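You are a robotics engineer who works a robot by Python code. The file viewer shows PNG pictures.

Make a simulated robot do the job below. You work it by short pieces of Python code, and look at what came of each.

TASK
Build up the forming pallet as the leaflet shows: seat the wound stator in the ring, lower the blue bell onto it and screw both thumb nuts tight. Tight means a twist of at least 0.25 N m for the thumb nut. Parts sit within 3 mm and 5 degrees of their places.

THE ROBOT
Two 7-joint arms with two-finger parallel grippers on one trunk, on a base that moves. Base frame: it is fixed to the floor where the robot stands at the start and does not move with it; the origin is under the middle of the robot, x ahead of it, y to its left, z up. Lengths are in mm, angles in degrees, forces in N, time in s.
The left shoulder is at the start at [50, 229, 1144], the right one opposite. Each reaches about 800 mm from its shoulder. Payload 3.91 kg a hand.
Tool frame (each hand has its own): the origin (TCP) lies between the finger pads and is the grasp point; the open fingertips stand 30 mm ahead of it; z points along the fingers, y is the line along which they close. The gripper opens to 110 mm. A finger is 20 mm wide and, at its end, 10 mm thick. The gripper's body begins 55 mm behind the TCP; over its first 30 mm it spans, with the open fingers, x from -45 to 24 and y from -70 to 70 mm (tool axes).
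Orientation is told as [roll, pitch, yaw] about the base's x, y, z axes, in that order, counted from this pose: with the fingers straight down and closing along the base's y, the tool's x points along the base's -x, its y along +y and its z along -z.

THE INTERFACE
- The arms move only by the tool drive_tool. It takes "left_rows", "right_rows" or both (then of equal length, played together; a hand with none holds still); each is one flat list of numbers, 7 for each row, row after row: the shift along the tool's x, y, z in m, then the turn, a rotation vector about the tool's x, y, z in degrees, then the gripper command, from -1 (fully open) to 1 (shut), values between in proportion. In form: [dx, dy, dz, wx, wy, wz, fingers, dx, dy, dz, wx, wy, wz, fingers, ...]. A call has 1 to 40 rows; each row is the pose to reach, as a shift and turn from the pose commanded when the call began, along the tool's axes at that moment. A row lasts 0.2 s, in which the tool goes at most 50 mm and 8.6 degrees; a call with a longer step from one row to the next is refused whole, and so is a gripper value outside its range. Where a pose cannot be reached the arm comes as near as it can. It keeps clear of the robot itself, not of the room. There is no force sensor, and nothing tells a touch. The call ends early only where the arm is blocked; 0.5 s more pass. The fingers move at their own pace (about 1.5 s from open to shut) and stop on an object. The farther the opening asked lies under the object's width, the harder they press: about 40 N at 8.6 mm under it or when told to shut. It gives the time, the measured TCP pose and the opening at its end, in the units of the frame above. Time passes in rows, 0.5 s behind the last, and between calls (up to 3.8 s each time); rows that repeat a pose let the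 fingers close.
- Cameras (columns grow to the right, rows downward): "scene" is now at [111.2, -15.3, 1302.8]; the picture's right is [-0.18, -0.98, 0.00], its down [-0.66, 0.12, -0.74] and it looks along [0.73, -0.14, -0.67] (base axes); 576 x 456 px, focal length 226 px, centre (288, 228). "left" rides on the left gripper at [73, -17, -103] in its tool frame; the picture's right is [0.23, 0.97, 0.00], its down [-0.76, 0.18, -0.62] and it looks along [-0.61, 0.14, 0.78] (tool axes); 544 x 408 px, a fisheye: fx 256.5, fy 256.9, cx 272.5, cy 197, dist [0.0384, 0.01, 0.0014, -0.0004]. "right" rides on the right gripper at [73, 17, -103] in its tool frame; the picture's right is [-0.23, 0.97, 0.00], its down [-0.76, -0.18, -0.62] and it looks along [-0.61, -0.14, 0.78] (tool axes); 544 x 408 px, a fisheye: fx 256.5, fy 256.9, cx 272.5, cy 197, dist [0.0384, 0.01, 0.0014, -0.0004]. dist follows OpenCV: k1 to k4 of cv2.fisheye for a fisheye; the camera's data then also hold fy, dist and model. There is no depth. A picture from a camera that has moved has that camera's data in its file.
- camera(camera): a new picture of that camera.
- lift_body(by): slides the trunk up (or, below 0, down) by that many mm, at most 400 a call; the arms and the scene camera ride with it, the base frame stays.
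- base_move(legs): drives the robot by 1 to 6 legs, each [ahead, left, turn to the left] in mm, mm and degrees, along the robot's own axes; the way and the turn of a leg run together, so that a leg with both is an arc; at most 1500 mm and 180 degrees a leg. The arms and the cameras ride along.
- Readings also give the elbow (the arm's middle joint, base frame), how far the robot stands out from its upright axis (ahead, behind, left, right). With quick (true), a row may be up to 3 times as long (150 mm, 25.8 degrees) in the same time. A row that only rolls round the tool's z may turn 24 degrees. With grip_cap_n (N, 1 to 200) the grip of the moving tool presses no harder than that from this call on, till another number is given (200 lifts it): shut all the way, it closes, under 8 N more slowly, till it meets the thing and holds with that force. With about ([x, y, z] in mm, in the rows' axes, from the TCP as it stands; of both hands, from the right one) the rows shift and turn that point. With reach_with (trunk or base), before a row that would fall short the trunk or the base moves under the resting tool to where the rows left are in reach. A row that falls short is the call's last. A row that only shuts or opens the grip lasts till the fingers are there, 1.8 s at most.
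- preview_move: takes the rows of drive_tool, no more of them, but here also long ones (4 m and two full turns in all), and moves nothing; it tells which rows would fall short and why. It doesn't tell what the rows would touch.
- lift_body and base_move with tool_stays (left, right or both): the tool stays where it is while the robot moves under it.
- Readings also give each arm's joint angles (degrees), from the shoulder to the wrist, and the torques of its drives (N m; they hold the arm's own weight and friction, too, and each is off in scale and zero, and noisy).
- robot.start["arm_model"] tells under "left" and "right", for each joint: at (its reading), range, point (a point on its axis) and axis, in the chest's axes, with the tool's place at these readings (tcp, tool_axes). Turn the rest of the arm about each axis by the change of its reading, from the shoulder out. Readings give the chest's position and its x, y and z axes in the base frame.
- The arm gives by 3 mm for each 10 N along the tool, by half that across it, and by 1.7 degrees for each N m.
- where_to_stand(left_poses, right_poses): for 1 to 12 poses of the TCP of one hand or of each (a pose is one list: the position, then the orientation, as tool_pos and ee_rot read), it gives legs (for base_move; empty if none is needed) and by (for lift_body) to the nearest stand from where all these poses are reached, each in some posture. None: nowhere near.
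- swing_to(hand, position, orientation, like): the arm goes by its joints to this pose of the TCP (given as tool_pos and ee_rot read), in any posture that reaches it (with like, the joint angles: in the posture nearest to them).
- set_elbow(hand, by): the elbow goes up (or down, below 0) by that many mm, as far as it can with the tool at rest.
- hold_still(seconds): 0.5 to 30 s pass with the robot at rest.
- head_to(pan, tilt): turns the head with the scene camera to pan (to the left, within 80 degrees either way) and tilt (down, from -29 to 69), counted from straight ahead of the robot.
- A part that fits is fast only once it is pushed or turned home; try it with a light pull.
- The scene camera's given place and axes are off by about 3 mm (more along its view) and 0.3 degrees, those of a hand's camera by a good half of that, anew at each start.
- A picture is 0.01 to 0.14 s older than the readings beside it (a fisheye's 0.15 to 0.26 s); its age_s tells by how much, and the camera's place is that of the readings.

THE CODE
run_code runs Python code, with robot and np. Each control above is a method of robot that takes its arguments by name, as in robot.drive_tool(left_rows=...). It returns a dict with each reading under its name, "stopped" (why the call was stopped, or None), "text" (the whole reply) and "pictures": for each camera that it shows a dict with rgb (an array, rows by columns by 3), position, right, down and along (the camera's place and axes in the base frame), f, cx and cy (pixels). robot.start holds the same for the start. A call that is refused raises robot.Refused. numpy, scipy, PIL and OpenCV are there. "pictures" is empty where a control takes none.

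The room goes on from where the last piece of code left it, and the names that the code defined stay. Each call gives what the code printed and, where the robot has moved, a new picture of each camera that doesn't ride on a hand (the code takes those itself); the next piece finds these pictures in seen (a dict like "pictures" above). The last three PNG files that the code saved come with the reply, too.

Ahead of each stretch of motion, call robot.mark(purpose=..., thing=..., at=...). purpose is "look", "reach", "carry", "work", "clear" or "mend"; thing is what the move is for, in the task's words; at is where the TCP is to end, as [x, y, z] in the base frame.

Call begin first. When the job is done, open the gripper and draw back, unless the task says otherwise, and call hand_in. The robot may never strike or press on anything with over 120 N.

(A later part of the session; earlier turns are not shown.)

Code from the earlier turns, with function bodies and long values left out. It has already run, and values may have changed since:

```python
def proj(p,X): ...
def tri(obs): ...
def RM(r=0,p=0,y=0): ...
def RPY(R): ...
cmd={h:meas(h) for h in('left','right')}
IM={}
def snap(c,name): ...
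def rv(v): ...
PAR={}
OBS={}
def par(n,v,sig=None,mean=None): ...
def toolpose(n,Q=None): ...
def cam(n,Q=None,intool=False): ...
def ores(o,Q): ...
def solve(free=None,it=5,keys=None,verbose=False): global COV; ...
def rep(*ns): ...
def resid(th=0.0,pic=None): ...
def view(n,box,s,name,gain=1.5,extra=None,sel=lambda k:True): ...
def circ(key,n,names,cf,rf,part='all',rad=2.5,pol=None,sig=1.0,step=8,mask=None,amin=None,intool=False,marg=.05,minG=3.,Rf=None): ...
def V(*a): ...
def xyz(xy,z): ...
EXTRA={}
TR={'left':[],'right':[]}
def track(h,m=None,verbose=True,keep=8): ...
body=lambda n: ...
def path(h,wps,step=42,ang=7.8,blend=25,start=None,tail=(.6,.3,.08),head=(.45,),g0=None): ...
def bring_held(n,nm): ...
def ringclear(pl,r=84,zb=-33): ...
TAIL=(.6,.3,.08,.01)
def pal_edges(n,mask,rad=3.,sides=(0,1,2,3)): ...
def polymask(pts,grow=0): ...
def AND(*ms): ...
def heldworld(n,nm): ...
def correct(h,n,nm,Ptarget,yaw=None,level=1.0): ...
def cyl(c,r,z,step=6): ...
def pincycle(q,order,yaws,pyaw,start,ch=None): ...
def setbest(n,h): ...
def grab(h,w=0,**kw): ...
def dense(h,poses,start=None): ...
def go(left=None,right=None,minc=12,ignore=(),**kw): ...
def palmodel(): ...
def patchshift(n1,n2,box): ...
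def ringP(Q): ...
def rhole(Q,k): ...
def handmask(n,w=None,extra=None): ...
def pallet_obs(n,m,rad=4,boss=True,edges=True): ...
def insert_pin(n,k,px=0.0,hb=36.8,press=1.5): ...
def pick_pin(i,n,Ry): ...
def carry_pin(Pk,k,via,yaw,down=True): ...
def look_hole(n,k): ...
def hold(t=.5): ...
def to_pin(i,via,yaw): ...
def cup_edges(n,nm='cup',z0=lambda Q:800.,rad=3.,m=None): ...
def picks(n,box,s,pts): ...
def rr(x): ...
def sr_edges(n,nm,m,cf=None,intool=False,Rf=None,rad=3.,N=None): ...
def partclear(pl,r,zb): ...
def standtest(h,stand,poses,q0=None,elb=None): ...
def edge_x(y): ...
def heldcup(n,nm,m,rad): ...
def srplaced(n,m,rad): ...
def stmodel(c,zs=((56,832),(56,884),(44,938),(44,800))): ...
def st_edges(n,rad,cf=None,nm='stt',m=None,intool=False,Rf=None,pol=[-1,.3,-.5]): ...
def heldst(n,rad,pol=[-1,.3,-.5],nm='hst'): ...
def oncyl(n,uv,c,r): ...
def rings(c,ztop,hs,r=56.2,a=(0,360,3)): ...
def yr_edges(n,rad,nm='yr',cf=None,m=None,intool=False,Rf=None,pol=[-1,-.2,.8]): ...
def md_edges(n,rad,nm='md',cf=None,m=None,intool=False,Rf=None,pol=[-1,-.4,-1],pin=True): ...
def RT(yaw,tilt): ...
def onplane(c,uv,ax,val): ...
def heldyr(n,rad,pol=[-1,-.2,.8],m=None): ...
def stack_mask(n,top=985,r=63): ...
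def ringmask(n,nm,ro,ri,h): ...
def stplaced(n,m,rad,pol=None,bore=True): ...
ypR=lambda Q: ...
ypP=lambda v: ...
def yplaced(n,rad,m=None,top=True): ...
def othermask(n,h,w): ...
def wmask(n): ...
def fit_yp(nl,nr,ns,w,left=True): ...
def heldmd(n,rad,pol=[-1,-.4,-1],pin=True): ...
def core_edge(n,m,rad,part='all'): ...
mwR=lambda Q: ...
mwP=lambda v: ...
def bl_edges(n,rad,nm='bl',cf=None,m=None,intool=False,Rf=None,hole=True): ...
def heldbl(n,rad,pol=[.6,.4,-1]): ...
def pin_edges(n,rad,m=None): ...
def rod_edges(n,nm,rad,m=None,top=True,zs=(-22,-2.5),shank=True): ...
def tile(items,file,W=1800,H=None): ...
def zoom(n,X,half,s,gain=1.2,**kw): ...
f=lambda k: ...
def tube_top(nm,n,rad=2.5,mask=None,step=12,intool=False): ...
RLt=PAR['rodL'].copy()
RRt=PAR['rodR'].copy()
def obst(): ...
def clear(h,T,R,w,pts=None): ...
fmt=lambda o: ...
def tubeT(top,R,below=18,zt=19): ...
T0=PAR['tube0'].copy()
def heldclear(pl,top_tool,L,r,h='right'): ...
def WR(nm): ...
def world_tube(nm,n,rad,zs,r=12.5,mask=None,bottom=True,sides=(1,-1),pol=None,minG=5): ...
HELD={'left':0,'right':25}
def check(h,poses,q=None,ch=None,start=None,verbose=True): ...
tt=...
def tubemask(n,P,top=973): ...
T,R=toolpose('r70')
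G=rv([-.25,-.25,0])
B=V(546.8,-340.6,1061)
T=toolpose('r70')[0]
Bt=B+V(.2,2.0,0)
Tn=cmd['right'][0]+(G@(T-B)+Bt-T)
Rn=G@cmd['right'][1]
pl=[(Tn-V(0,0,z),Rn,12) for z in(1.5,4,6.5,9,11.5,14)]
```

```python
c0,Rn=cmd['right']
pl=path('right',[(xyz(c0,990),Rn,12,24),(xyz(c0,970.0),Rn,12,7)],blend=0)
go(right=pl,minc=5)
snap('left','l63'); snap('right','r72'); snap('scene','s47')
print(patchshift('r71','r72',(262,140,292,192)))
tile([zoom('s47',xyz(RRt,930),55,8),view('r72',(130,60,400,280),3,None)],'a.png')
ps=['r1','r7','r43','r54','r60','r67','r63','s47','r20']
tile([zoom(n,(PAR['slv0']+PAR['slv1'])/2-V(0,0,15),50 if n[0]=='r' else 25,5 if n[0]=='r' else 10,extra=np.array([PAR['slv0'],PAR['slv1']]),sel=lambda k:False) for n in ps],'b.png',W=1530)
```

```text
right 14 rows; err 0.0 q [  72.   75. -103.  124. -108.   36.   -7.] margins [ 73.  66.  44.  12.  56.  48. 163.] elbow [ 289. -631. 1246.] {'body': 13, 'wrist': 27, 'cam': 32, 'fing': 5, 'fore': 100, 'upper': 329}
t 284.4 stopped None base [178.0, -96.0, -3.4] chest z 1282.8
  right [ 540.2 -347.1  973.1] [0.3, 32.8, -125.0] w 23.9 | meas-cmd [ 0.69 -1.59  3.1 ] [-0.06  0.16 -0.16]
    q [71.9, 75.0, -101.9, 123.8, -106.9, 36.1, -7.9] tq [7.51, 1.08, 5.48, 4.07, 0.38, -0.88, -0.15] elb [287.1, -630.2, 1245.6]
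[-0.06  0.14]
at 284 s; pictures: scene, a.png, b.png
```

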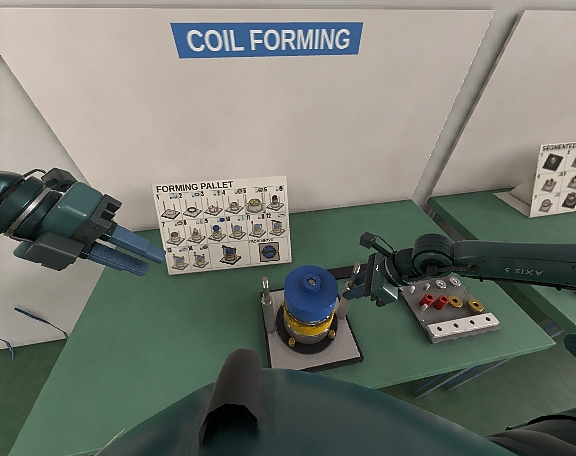

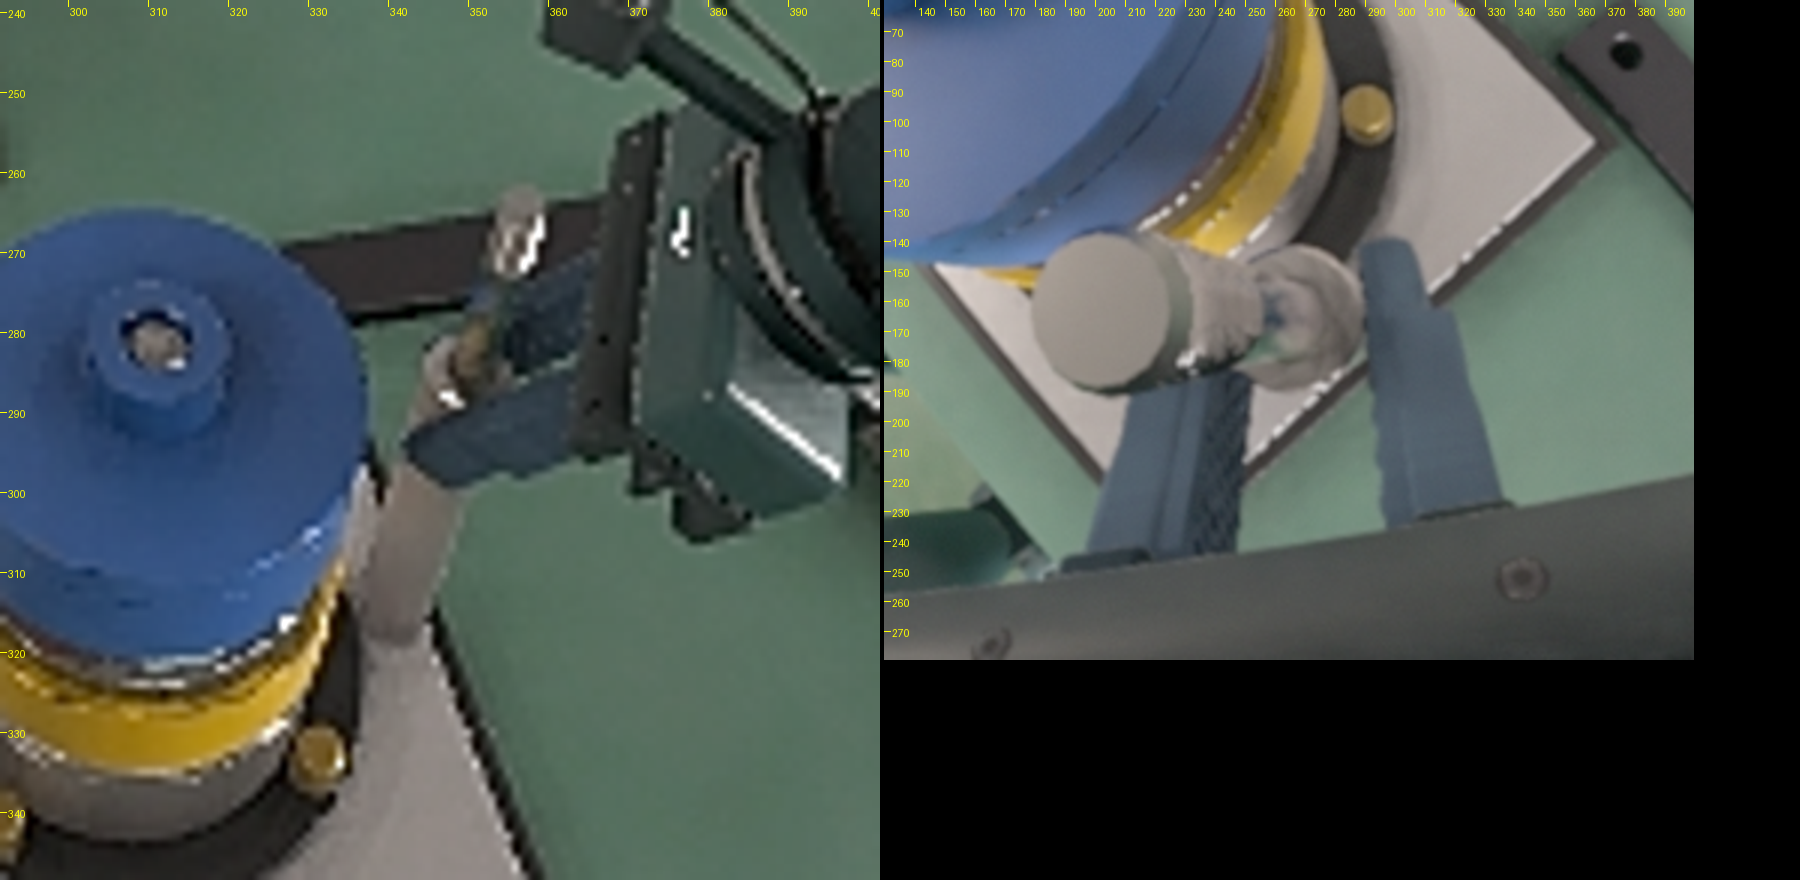

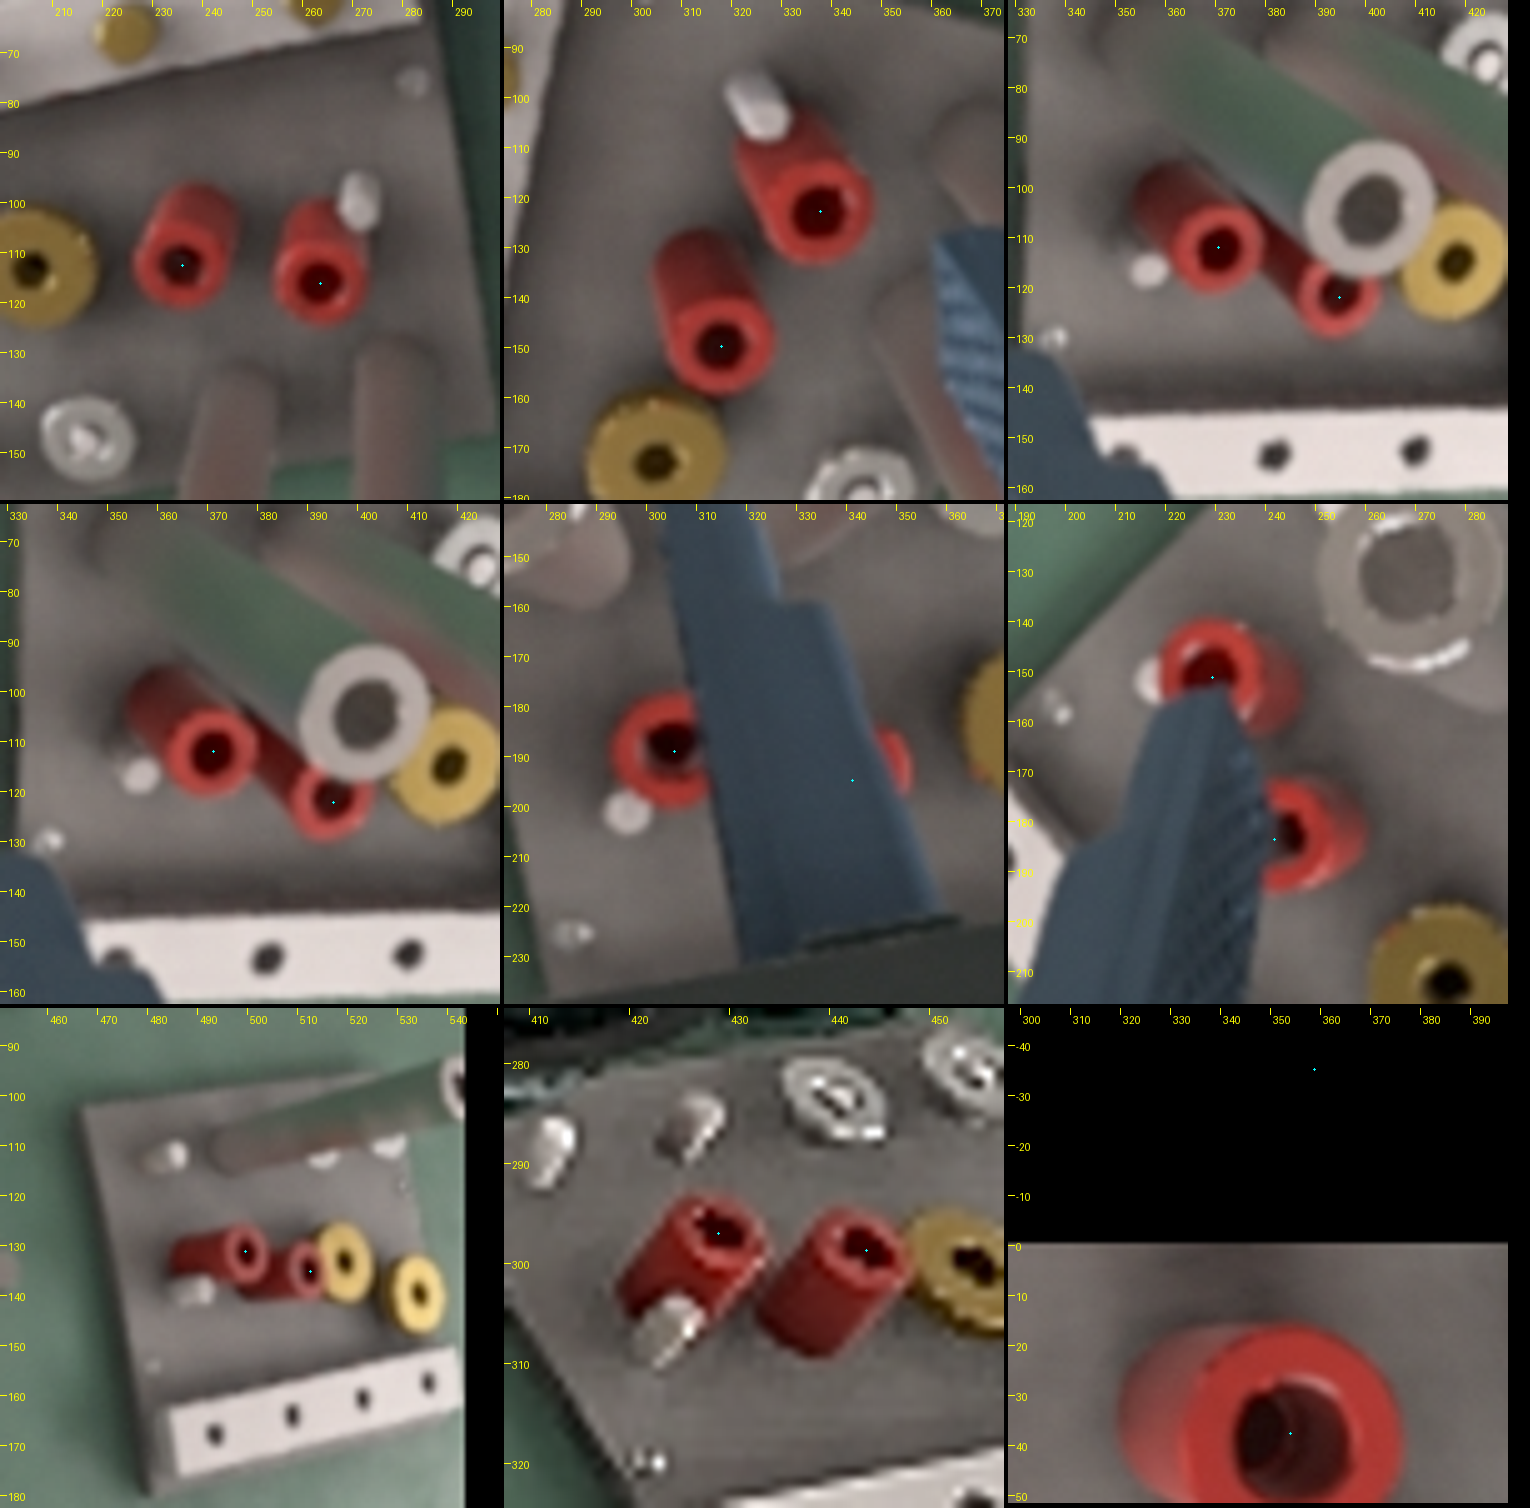

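```python
par('sld',[12.3,6.8],[1,1])
for k in('slv0','slv1'): par(k,xyz(PAR[k],854.5),[3,3,3])
def slv_top(nm,n,rad=2.5,mask=None,step=12,intool=False):
    circ((nm,'o'),n,[nm,'sld'],lambda Q:Q[nm][:3],lambda Q:Q['sld'][0],'away',rad,pol=[-1,.6,.6],mask=mask,step=step,minG=8,intool=intool)
    circ((nm,'i'),n,[nm,'sld'],lambda Q:Q[nm][:3],lambda Q:Q['sld'][1],'all',rad,pol=[1,.3,.3],mask=mask,step=step*1.5,minG=8,intool=intool)
for k in [k for k in OBS if k[0] in('slv0','slv1')]: OBS.pop(k)
ps=['r1','r7','r43','r54','r60','r67']
for rad in(2.5,2):
    for n in ps:
        m=handmask(n)
        if n in('r43','r54'): m=AND(m,polymask(proj(cam(n),np.vstack([cyl(T0,13,z,20) for z in(811,961)])),1))
        for k in('slv0','slv1'): slv_top(k,n,rad,m)
    solve(['slv0','slv1','sld']+['n_'+n for n in ps])
rep('slv0','slv1','sld')
tile([zoom(n,(PAR['slv0']+PAR['slv1'])/2,36,8,sel=lambda k:'slv' in str(k[0])) for n in ps],'b.png')
EXTRA['tubeR']=(RRt[0],RRt[1],830,961,12.5)
RS=RM(0,0,-122); c0,Rn=cmd['right']; a=c0+V(0,0,2.2); S0=PAR['slv0'].copy(); GS=xyz(S0,S0[2]+14)
HELD['right']=0
plS=path('right',[(a-Rn@V(0,0,50),Rn,36,28),(V(520,-450,1000),RT(-123,20),38),(GS+V(0,15,70),RS,40),(GS+V(0,0,28),RS,40,25)],start=(a,Rn),g0=35,tail=TAIL)
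check('right',plS,start=(a,Rn)); print([min(clear('right',T,R,w).values()) for T,R,w in plS])
```

```text
slv0 [ 522.63 -595.81  853.27] +- [0.16 0.18 0.45]
slv1 [ 507.7  -631.54  853.85] +- [0.2  0.27 0.51]
sld [12.34  6.11] +- [0.16 0.11]
right 13 rows; err 0.0 q [  71.   78. -105.   92.  -96.   57.  -45.] margins [ 92.  61.  42.  16.  57.  51. 127.] elbow [ 274. -634. 1250.] {'body': 16, 'wrist': 32, 'cam': 39, 'fing': 3, 'fore': 107, 'upper': 333}
[3, 13, 31, 63, 96, 111, 130, 152, 164, 169, 171, 171, 171]
at 284 s; pictures: b.png
```

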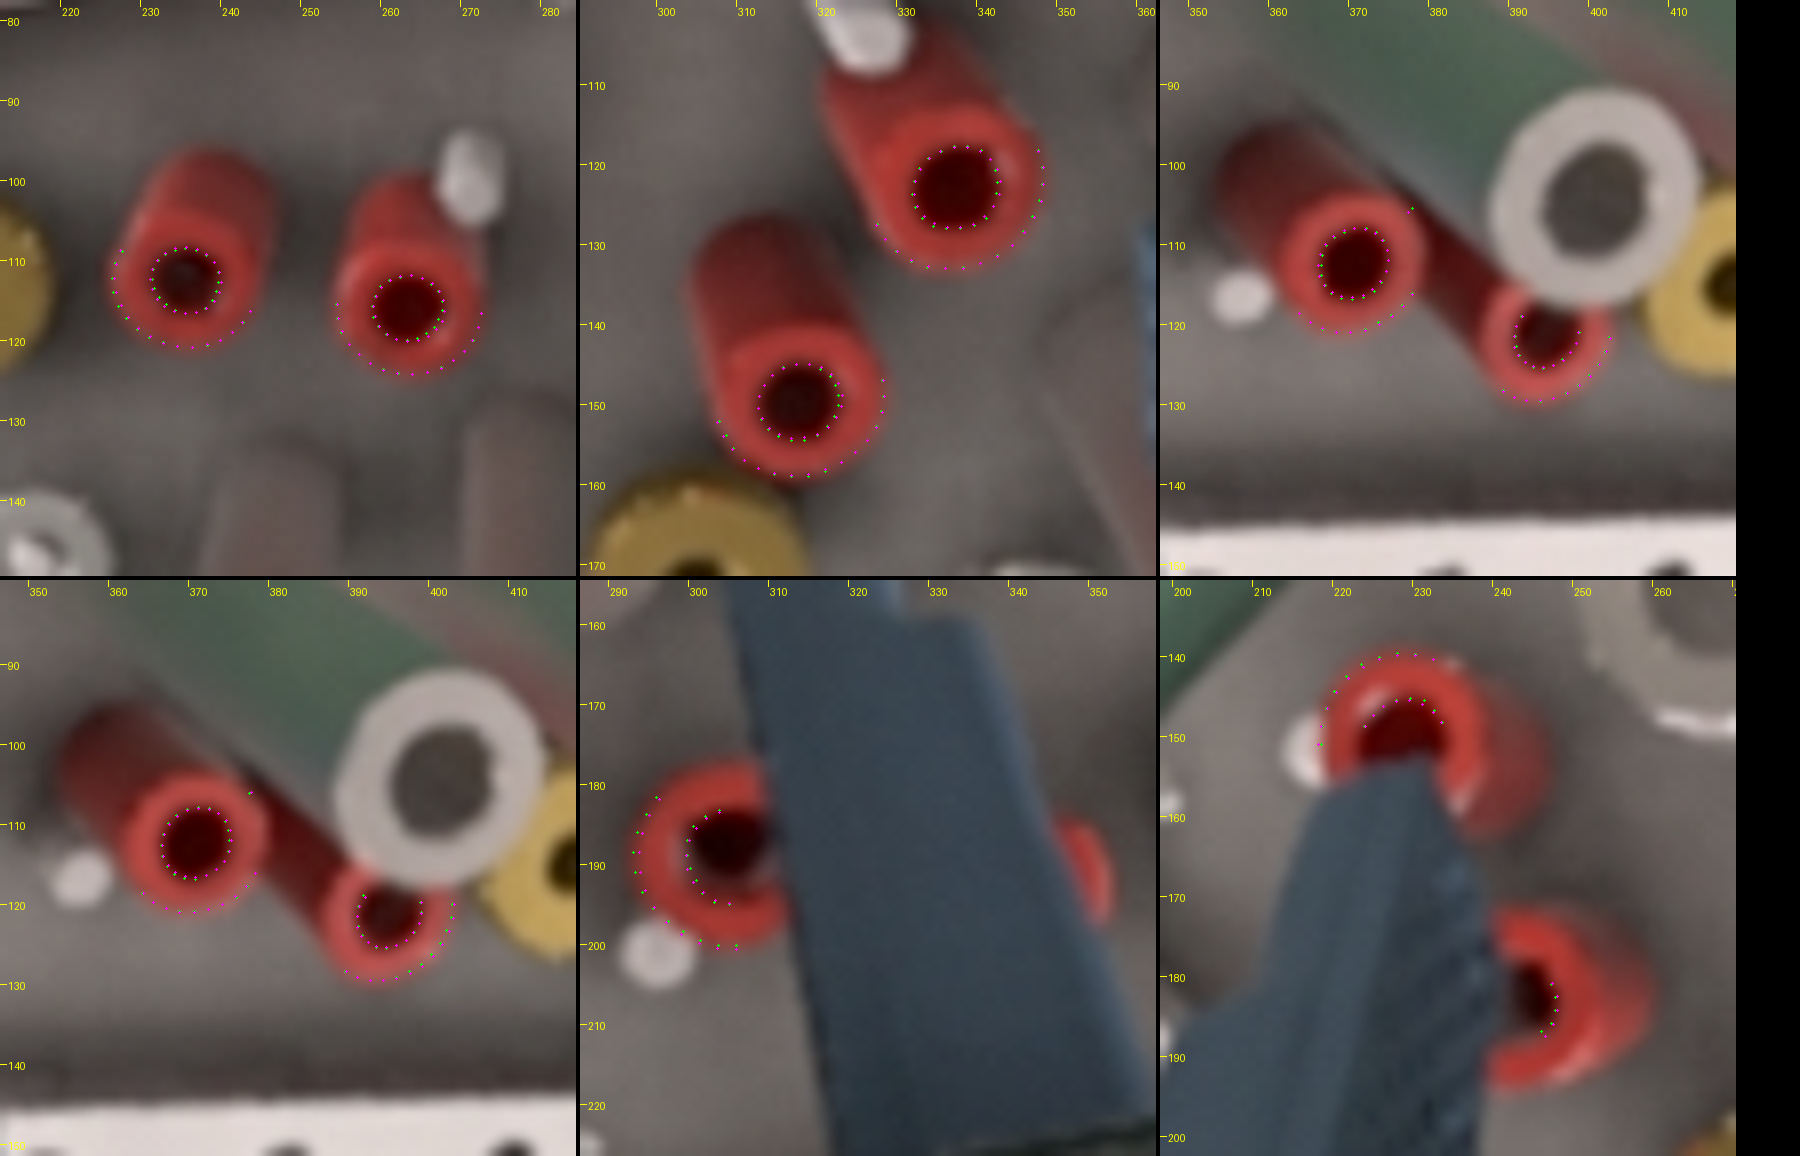

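```python
print(tri([(cam('r1'),V(271,101.3)),(cam('r7'),V(326.5,103.3)),(cam('r60'),V(296.2,201.3)),(cam('r43'),V(357.3,116.7))]))
robot.mark(purpose='clear',thing='second steel tube',at=[float(v) for v in a-Rn@V(0,0,50)])
go(right=[(a,Rn,35)],minc=2)
robot.mark(purpose='reach',thing='red sleeve',at=[float(v) for v in GS])
go(right=plS,minc=2)
TR['right']=[]; track('right')
n='r73'; snap('right',n); m=handmask(n)
for rad in(4,2):
    for k in('slv0','slv1'): slv_top(k,n,rad,m,step=8)
    solve(['n_'+n])
solve(['slv0','slv1','sld']+['n_'+x for x in ps+[n]]); rep('slv0','slv1','sld')
T,R=toolpose(n); print('in tool',R.T@(PAR['slv0']-T)); rep('n_'+n); resid(0,n)
view(n,(100,0,444,250),5,'a.png',gain=1.2); snap('left','l64'); snap('scene','s48')
```

```text
(array([ 510.29, -582.04,  834.28]), [array([0.3, 0.1]), array([-0.1,  0.8]), array([0.6, 0.2]), array([-0.7, -0. ])])
right 1 rows; err 0.0 q [  72.   75. -102.  124. -108.   36.   -8.] margins [ 98.  72.  45.  20.  56.  79. 164.] elbow [ 288. -630. 1248.] {'body': 13, 'wrist': 27, 'cam': 34, 'fing': 3, 'fore': 102, 'upper': 331}
t 285.0 stopped None base [178.0, -96.0, -3.4] chest z 1282.8
  right [ 541.6 -346.7  975.1] [0.3, 32.8, -124.9] w 34.7 | meas-cmd [ 2.09 -1.19  2.9 ] [-0.06  0.16 -0.06]
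    q [72.1, 75.2, -101.7, 124.0, -106.6, 36.3, -8.1] tq [7.48, 2.52, 5.02, 2.6, 0.04, -0.57, -0.06] elb [287.7, -629.9, 1247.1]
right 13 rows; err 0.0 q [  71.   78. -105.   92.  -96.   57.  -45.] margins [ 92.  61.  42.  16.  57.  51. 127.] elbow [ 274. -633. 1250.] {'body': 16, 'wrist': 32, 'cam': 39, 'fing': 3, 'fore': 107, 'upper': 333}
t 287.8 stopped None base [178.0, -96.0, -3.4] chest z 1278.0
  right [ 522.5 -596.6  895.8] [-0.3, 0.1, -121.9] w 39.8 | meas-cmd [-0.13 -0.79  0.53] [0.24 0.2  0.1 ]
    q [74.2, 77.8, -107.6, 92.0, -94.9, 57.2, -45.4] tq [7.9, 1.86, 4.9, 1.25, -0.15, 0.01, 0.01] elb [273.3, -632.7, 1250.5]
track right [ 0.46 -0.86  0.63  0.28  0.18  0.15] resid [0. 0. 0.] [ 0. -0.  0.]
slv0 [ 522.73 -595.89  853.08] +- [0.15 0.17 0.42]
slv1 [ 507.86 -631.61  853.5 ] +- [0.19 0.26 0.45]
sld [12.28  6.37] +- [0.12 0.08]
in tool [ 0.79  0.16 43.44]
n_r73 [-0.69 -0.16  0.39 -0.01  0.02 -0.  ] +- [0.24 0.22 0.34 0.08 0.08 0.08]
(('slv0', 'o'), 'r73') rms 0.30 med 0.23 n 16
(('slv0', 'i'), 'r73') rms 0.40 med -0.35 n 30
(('slv1', 'o'), 'r73') rms 0.30 med 0.28 n 18
(('slv1', 'i'), 'r73') rms 0.36 med -0.35 n 30
at 288 s; pictures: scene, a.png
```

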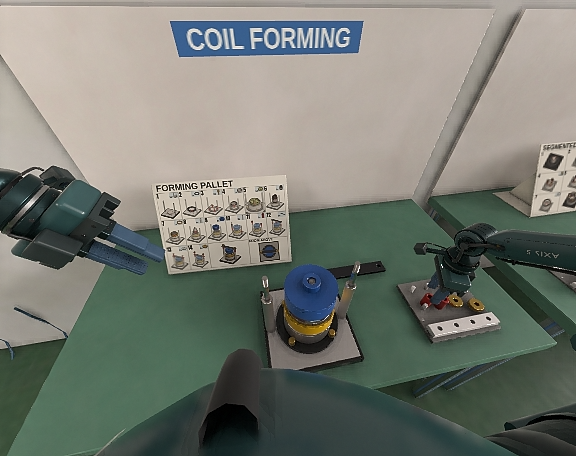

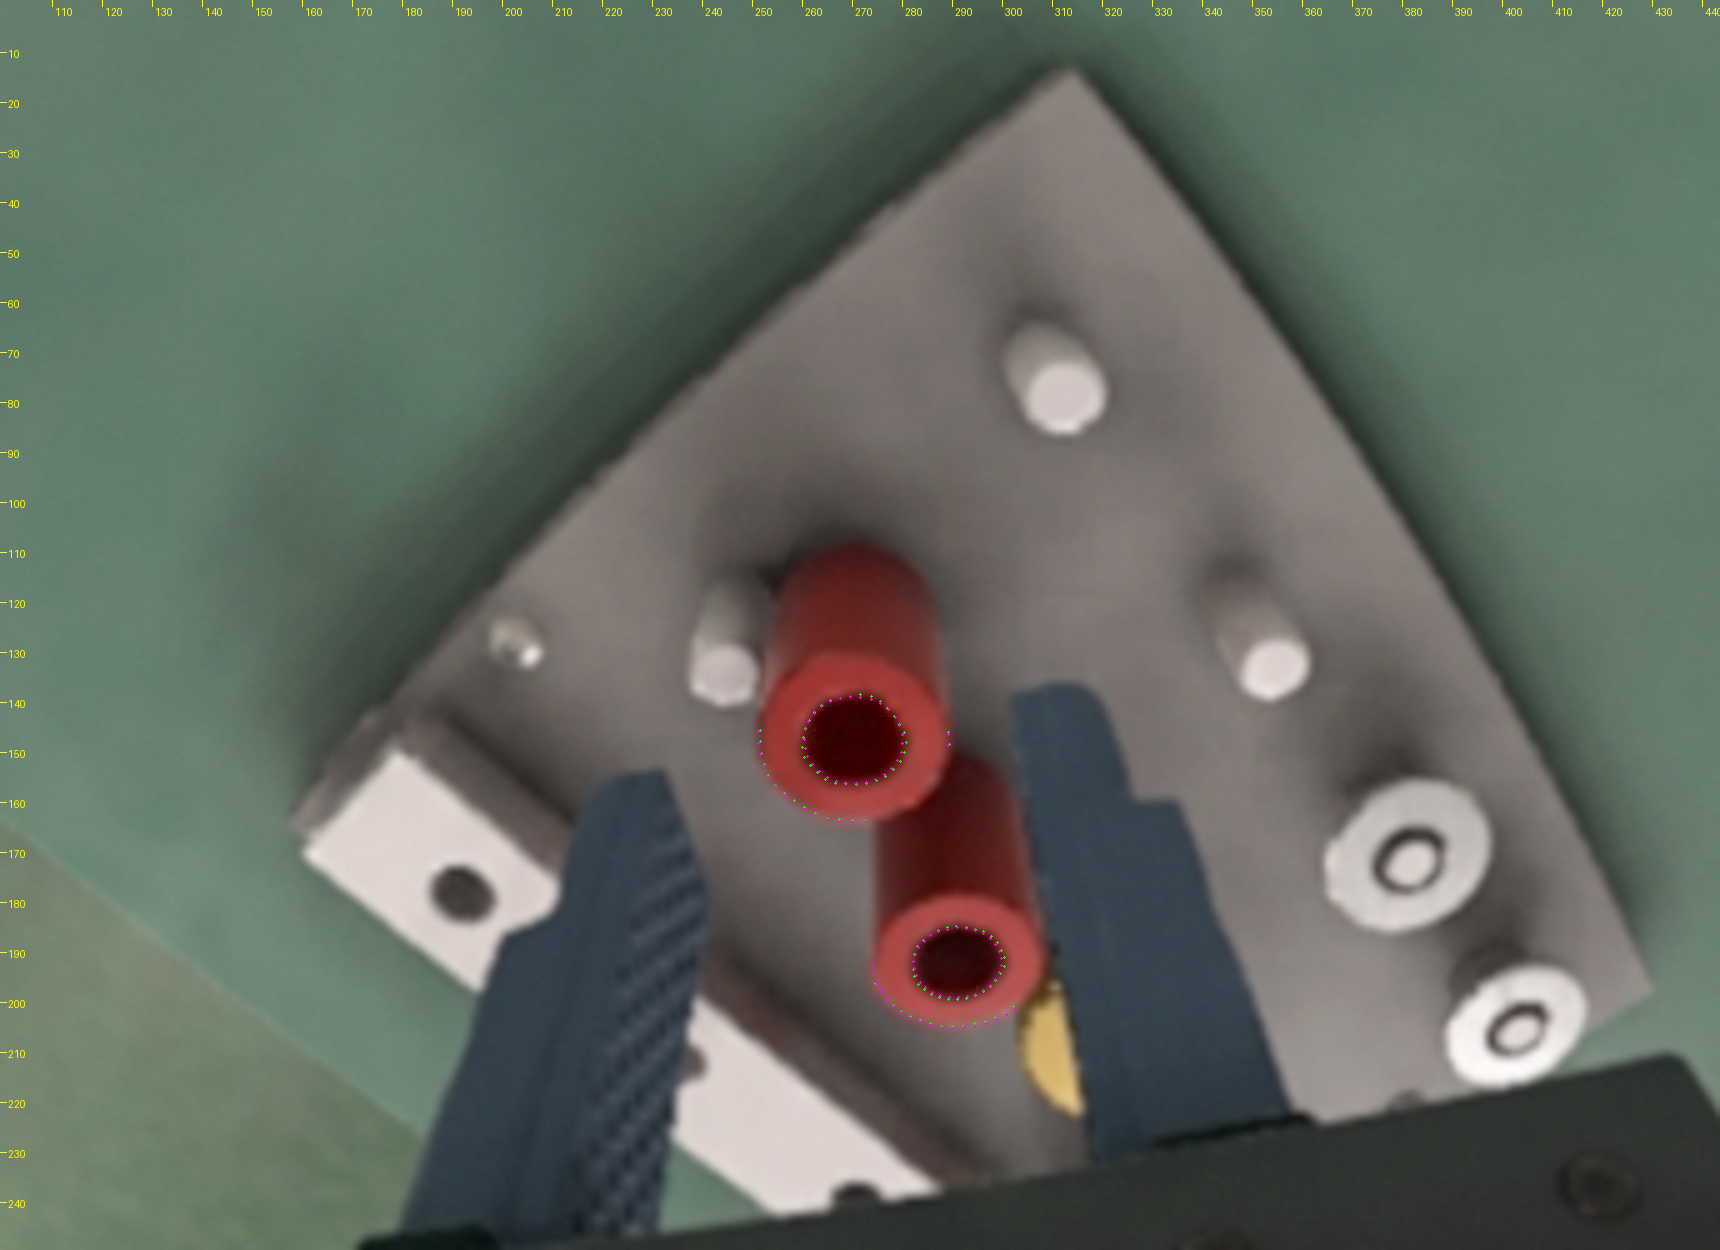

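```python
def mids(n,nm):
    T,R=toolpose(n); return R.T@(PAR[nm][:3]-T)
S0=PAR['slv0'].copy(); off=cmd['right'][0]-toolpose('r73')[0]
GS=xyz(S0,868.5)+off
go(right=path('right',[(GS,RS,34,14)],tail=TAIL))
n='r74'; snap('right',n); m=handmask(n)
for rad in(3,2): slv_top('slv0',n,rad,m,step=8); solve(['n_'+n])
x=mids(n,'slv0'); print('in tool',x); resid(0,n)
assert abs(x[1])<1.3 and abs(x[0])<2
w=grab('right',12); HELD['right']=24; assert 21<w<27
tt=V(x[0],0,x[2]); c0=cmd['right'][0]
RL3=(PAR['rodL']*.4+PAR['rL2']*.6); HS=xyz(RL3,1054.4+7+42.3)-RS@tt+off
pl=path('right',[(c0+V(0,0,50),RS,12,30),(V(545,-470,1095),RS,12),(V(560,-370,1138),RS,12),(V(560,-200,1138),RS,12),(HS+V(0,-8,8),RS,12),(HS,RS,12,15)],tail=TAIL,blend=40)
hc=heldclear(pl,tt,42.5,12.5); print(hc); assert hc.min()>=5 and hc[:-15].min()>15
robot.mark(purpose='carry',thing='red sleeve',at=[558,-138,1030])
go(right=pl)
snap('right','r75'); snap('left','l65'); snap('scene','s49')
tile([zoom('s49',RLt+V(0,0,15),35,12),zoom('l65',RLt+V(0,0,20),42,10),view('r75',(170,30,370,230),5,None)],'a.png')
```

```text
right 6 rows; err 0.0 q [  71.   75. -109.   89.  -95.   53.  -45.] margins [ 96.  70.  38.  52.  69.  58. 127.] elbow [ 287. -631. 1240.] {'body': 198, 'wrist': 202, 'cam': 167, 'fing': 223, 'fore': 220, 'upper': 328}
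t 289.3 stopped None base [178.0, -96.0, -3.4] chest z 1278.0
  right [ 522.7 -594.8  868.2] [0.2, 0.3, -122.3] w 35.0 | meas-cmd [-0.77  1.07  0.33] [ 0.15 -0.33 -0.3 ]
    q [70.7, 75.1, -108.5, 89.0, -95.3, 52.6, -44.6] tq [7.81, 2.9, 4.79, 0.97, -0.07, 0.01, 0.02] elb [283.7, -628.1, 1242.6]
in tool [-0.53  0.46 15.54]
(('slv0', 'o'), 'r74') rms 1.00 med 0.88 n 9
(('slv0', 'i'), 'r74') rms 0.96 med -0.74 n 29
t 289.9 stopped None base [178.0, -96.0, -3.4] chest z 1278.0
  right [ 522.6 -594.8  868.2] [0.1, 0.2, -122.5] w 23.6 | meas-cmd [-0.87  1.07  0.33] [ 0.12 -0.19 -0.5 ]
    q [70.7, 75.1, -108.5, 89.0, -95.3, 52.6, -44.6] tq [8.3, 3.0, 4.93, 1.03, -0.08, 0.04, -0.01] elb [283.7, -628.1, 1242.6]
[234 234 234 233 232 229 225 221 217 213 208 203 199 194 190 185 180 176 171 166 162 157 153 149 145 142 139 135 131 123 116 109 101  92  84  75  67  60  53
  47  42  37  31  26  25  25  25  25  26  29  33  38  43  50  56  63  64  64  64  64  64  63  60  53  46  39  31  23  17  14  10   7   6   6]
right 20 rows; err 0.0 q [ 97.  20. -91. 106. -84.  89.  25.] margins [ 72.  43.  39.  26.  67.  21. 127.] elbow [ 504. -434. 1312.] {'body': 118, 'wrist': 138, 'cam': 129, 'fing': 36, 'fore': 206, 'upper': 222}
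t 294.0 stopped None base [178.0, -95.9, -3.4] chest z 1281.3
  right [ 560.5 -137.4 1117.4] [0.2, 0.0, -122.3] w 23.6 | meas-cmd [ 1.2   0.75 -1.21] [-0.11 -0.17 -0.3 ]
    q [96.0, 19.5, -91.7, 106.3, -84.6, 88.9, 25.7] tq [12.71, 0.44, 6.09, 0.77, -0.07, 0.02, -0.03] elb [505.5, -434.3, 1313.7]
at 294 s; pictures: scene, a.png
```

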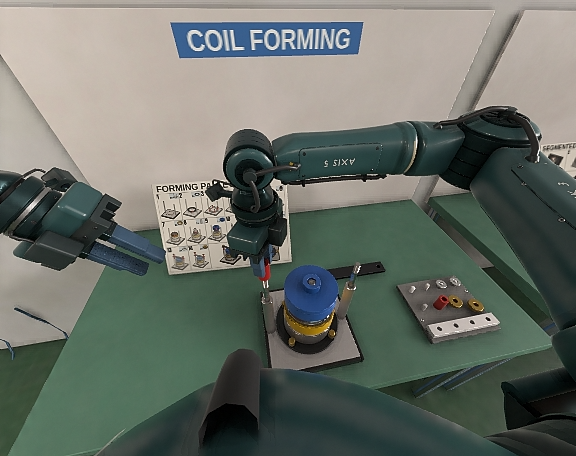

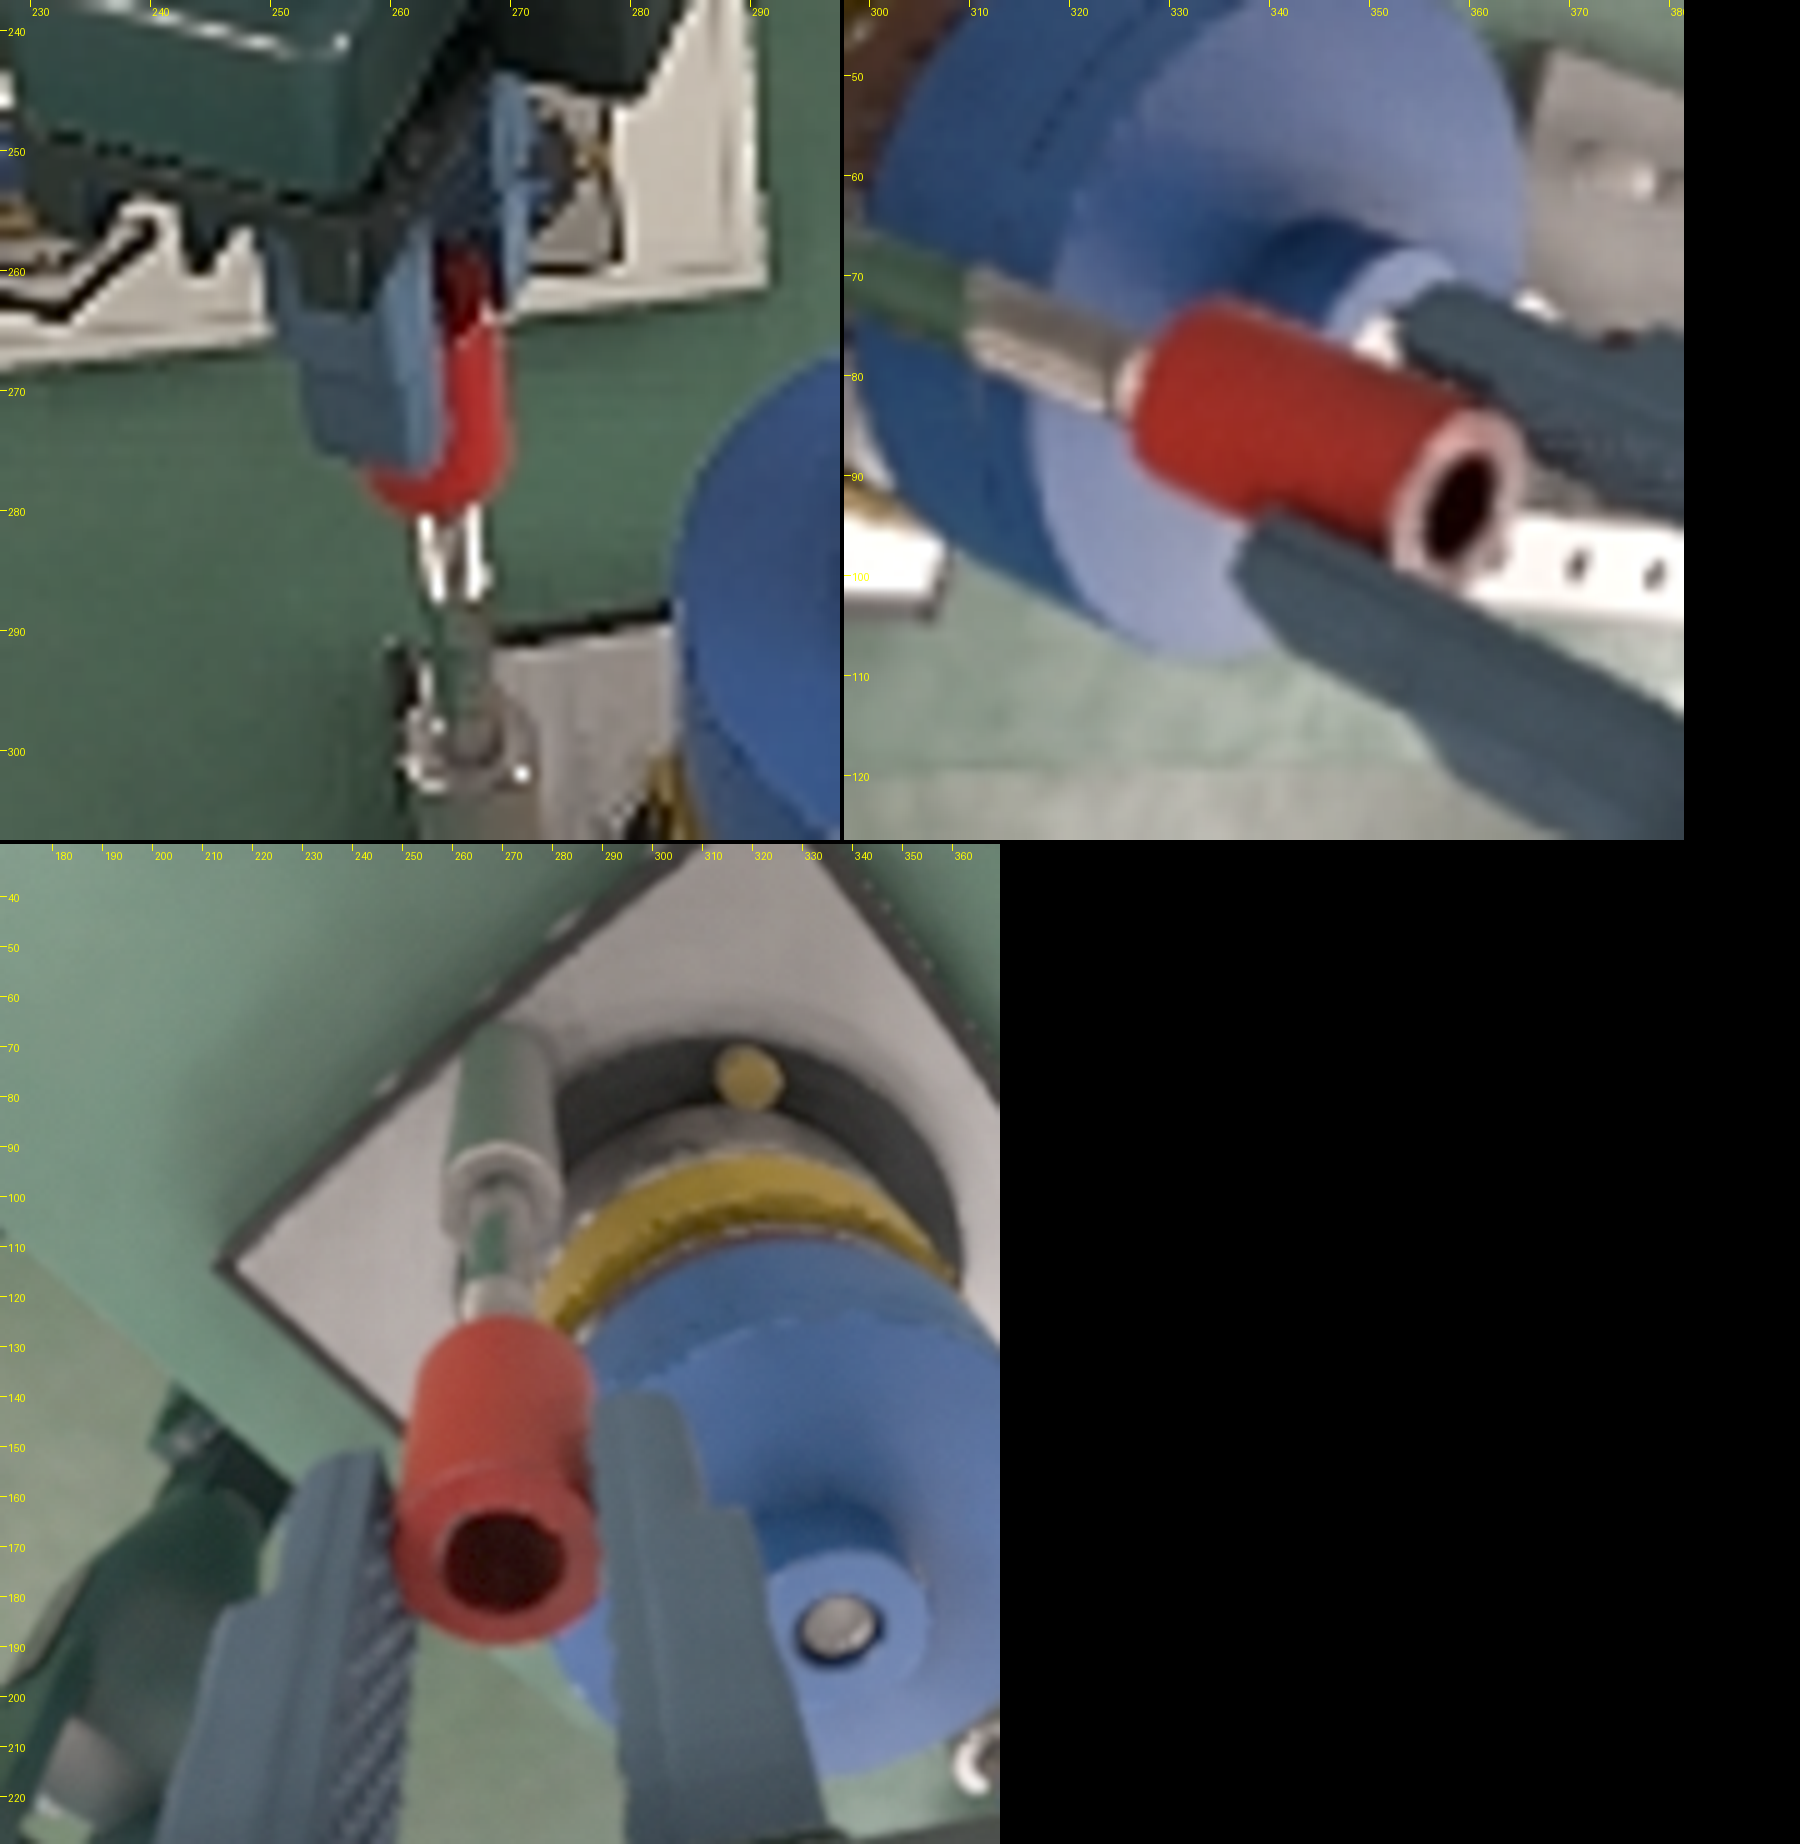

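```python
par('rtop',[5.3,6.0,.9],[.5,.15,.5])   # flat top radius, thread radius, chamfer height
def rod_close(n,nm,rad,mask=None,step=10):
    circ((nm,'ft'),n,[nm,'rtop'],lambda Q:Q[nm],lambda Q:Q['rtop'][0],'all',rad,step=step,minG=6,mask=mask)
def scene_mask(n,extra=None):
    c=cam(n); ms=[stack_mask(n,996,62)]+[tubemask(n,P) for P in TUBES]
    if IM[n]['cam']=='right': ms.append(handmask(n,extra=extra))
    if IM[n]['cam']=='left': ms.append(body(n))
    return AND(*ms)
TUBES=[RLt,RRt]
cl={'r65':'rodL','r66':'rodL','r72':'rodR'}
for rad in(6,3,2):
    for n,nm in cl.items():
        pallet_obs(n,scene_mask(n),min(rad,3),boss=False); rod_close(n,nm,rad)
    solve(['rodL','rodR','rtop']+['n_'+n for n in cl])
rep('rodL','rodR','rtop',*['n_'+n for n in cl])
for n in cl: resid(0,n)
tile([view(n,(150,20,400,270),4,None,gain=1.2) for n in cl],'a.png',W=2010)
```

```text
rodL [ 558.92 -138.32 1054.02] +- [0.09 0.12 0.26]
rodR [ 547.11 -338.06 1054.02] +- [0.1  0.09 0.19]
rtop [5.62 6.   0.9 ] +- [0.05 0.15 0.5 ]
n_r65 [-0.25 -0.56  0.02 -0.07 -0.01 -0.02] +- [0.13 0.17 0.37 0.06 0.05 0.08]
n_r66 [ 0.09 -0.11  0.28 -0.11  0.1  -0.04] +- [0.15 0.16 0.34 0.06 0.05 0.08]
n_r72 [-0.56 -0.39 -0.28 -0.01  0.05  0.  ] +- [0.11 0.14 0.28 0.06 0.05 0.07]
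(('bringP', 'ot'), 'r65') rms 0.27 med -0.13 n 11
(('pal', 'e', 0), 'r65') rms 0.14 med 0.10 n 16
(('pal', 'e', 1), 'r65') rms 0.36 med -0.29 n 17
(('rodL', 'ft'), 'r65') rms 0.98 med 0.07 n 15
(('bringP', 'ot'), 'r66') rms 0.47 med -0.36 n 12
(('pal', 'e', 0), 'r66') rms 0.17 med -0.16 n 16
(('pal', 'e', 1), 'r66') rms 0.47 med -0.44 n 17
(('rodL', 'ft'), 'r66') rms 1.06 med 0.36 n 19
(('bringP', 'ot'), 'r72') rms 0.44 med -0.00 n 13
(('pal', 'e', 0), 'r72') rms 0.22 med -0.13 n 29
(('pal', 'e', 2), 'r72') rms 0.11 med 0.04 n 16
(('pal', 'e', 3), 'r72') rms 0.22 med 0.18 n 15
(('rodR', 'ft'), 'r72') rms 0.71 med -0.16 n 31
at 294 s; pictures: none, as the robot has not moved
```

```python
PAR['rodd'][0]=6.0
def fit_sleeve(nm,rod,nr,nl,ns,L=42.3):
    T,R=toolpose(nr); b=T+R@(tt+V(0,0,L)); par(nm,[*b,0,0],[3,3,2,.6,.6]); top=lambda Q:Q[nm][:3]+WR(nm)(Q)@V(0,0,L); red=[-1,.55,.55]
    for n in(nr,nl,ns): par(nm+'r'+n,[12.2],[.3])
    for rad in(3,2,2):
        ex=np.vstack([cyl((0,0),13,z,20) for z in(14,60)])
        pallet_obs(nr,scene_mask(nr,ex),rad,boss=False)
        for n in(nl,ns): pallet_obs(n,AND(scene_mask(n),othermask(n,'right',24)),rad,boss=False)
        hm=lambda n,g:AND(*[polymask(proj(cam(n),np.array([T+R@V(x,s*(12+y),z) for x in(-10,10) for y,z in((0,30),(10,30),(17,2),(17,-55),(0,-55))])),g) for s in(1,-1)])
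        world_tube(nm,nr,rad,np.arange(2,24,2),mask=hm(nr,1),pol=red)
        circ((nm,'i'),nr,[nm,'sld'],top,lambda Q:Q['sld'][1]+.3,'all',rad,pol=[1,.3,.3],step=12,minG=8,Rf=WR(nm))
        circ((nm,'o'),nr,[nm,nm+'r'+nr],top,lambda Q:Q[nm+'r'+nr][0],'away',rad,pol=red,step=10,minG=8,Rf=WR(nm),mask=hm(nr,1))
        world_tube(nm,nl,rad,np.arange(2,34,2),mask=hm(nl,1),pol=red); world_tube(nm,ns,rad,np.arange(2,30,2),mask=hm(ns,1),pol=red)
        solve([nm]+[nm+'r'+n for n in(nr,nl,ns)]+['n_'+n for n in(nr,nl,ns)])
    rep(nm,*[nm+'r'+n for n in(nr,nl,ns)],'n_'+nr); print('bottom - rod',PAR[nm][:3]-PAR[rod])
    T,R=toolpose(nr); print('kin',T+R@(tt+V(0,0,L))-PAR[rod],RPY(R))
    for n in(nr,nl,ns): print(n,[(str(k[0]),round(float(np.median(ores(o,PAR))),2)) for k,o in OBS.items() if k[1]==n and nm in str(k[0])])
    P=PAR[rod]; ex=np.vstack([cyl(P,6,P[2]-z,20) for z in(1,16,31)])
    tile([zoom(ns,P+V(0,0,8),22,20,gain=1),zoom(nl,P+V(0,0,12),30,15,gain=1),zoom(nr,P+V(0,0,12),60,8,extra=np.vstack([ex[-18:],cyl(P,12.3,973,15)]))],'a.png')
fit_sleeve('sA','rodL','r75','l65','s49')
```

```text
sA [ 559.78 -138.1  1061.69    0.07    0.27] +- [0.31 0.4  0.62 0.41 0.39]
sArr75 [12.18] +- [0.18]
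sArl65 [12.02] +- [0.21]
sArs49 [12.22] +- [0.27]
n_r75 [-0.44 -0.81  0.16 -0.15  0.01 -0.03] +- [0.28 0.29 0.36 0.06 0.06 0.07]
bottom - rod [0.86 0.22 7.67]
kin [ 0.53 -0.65  6.2 ] [   0.22   -0.14 -122.37]
r75 [("(('sA', 's'), 1)", -0.24), ("('sA', 'b')", -0.06), ("('sA', 'i')", -0.36), ("('sA', 'o')", 0.71)]
l65 [("(('sA', 's'), 1)", -0.31), ("(('sA', 's'), -1)", 0.08), ("('sA', 'b')", 0.49)]
s49 [("(('sA', 's'), 1)", 0.0), ("('sA', 'b')", -0.12)]
at 294 s; pictures: a.png
```

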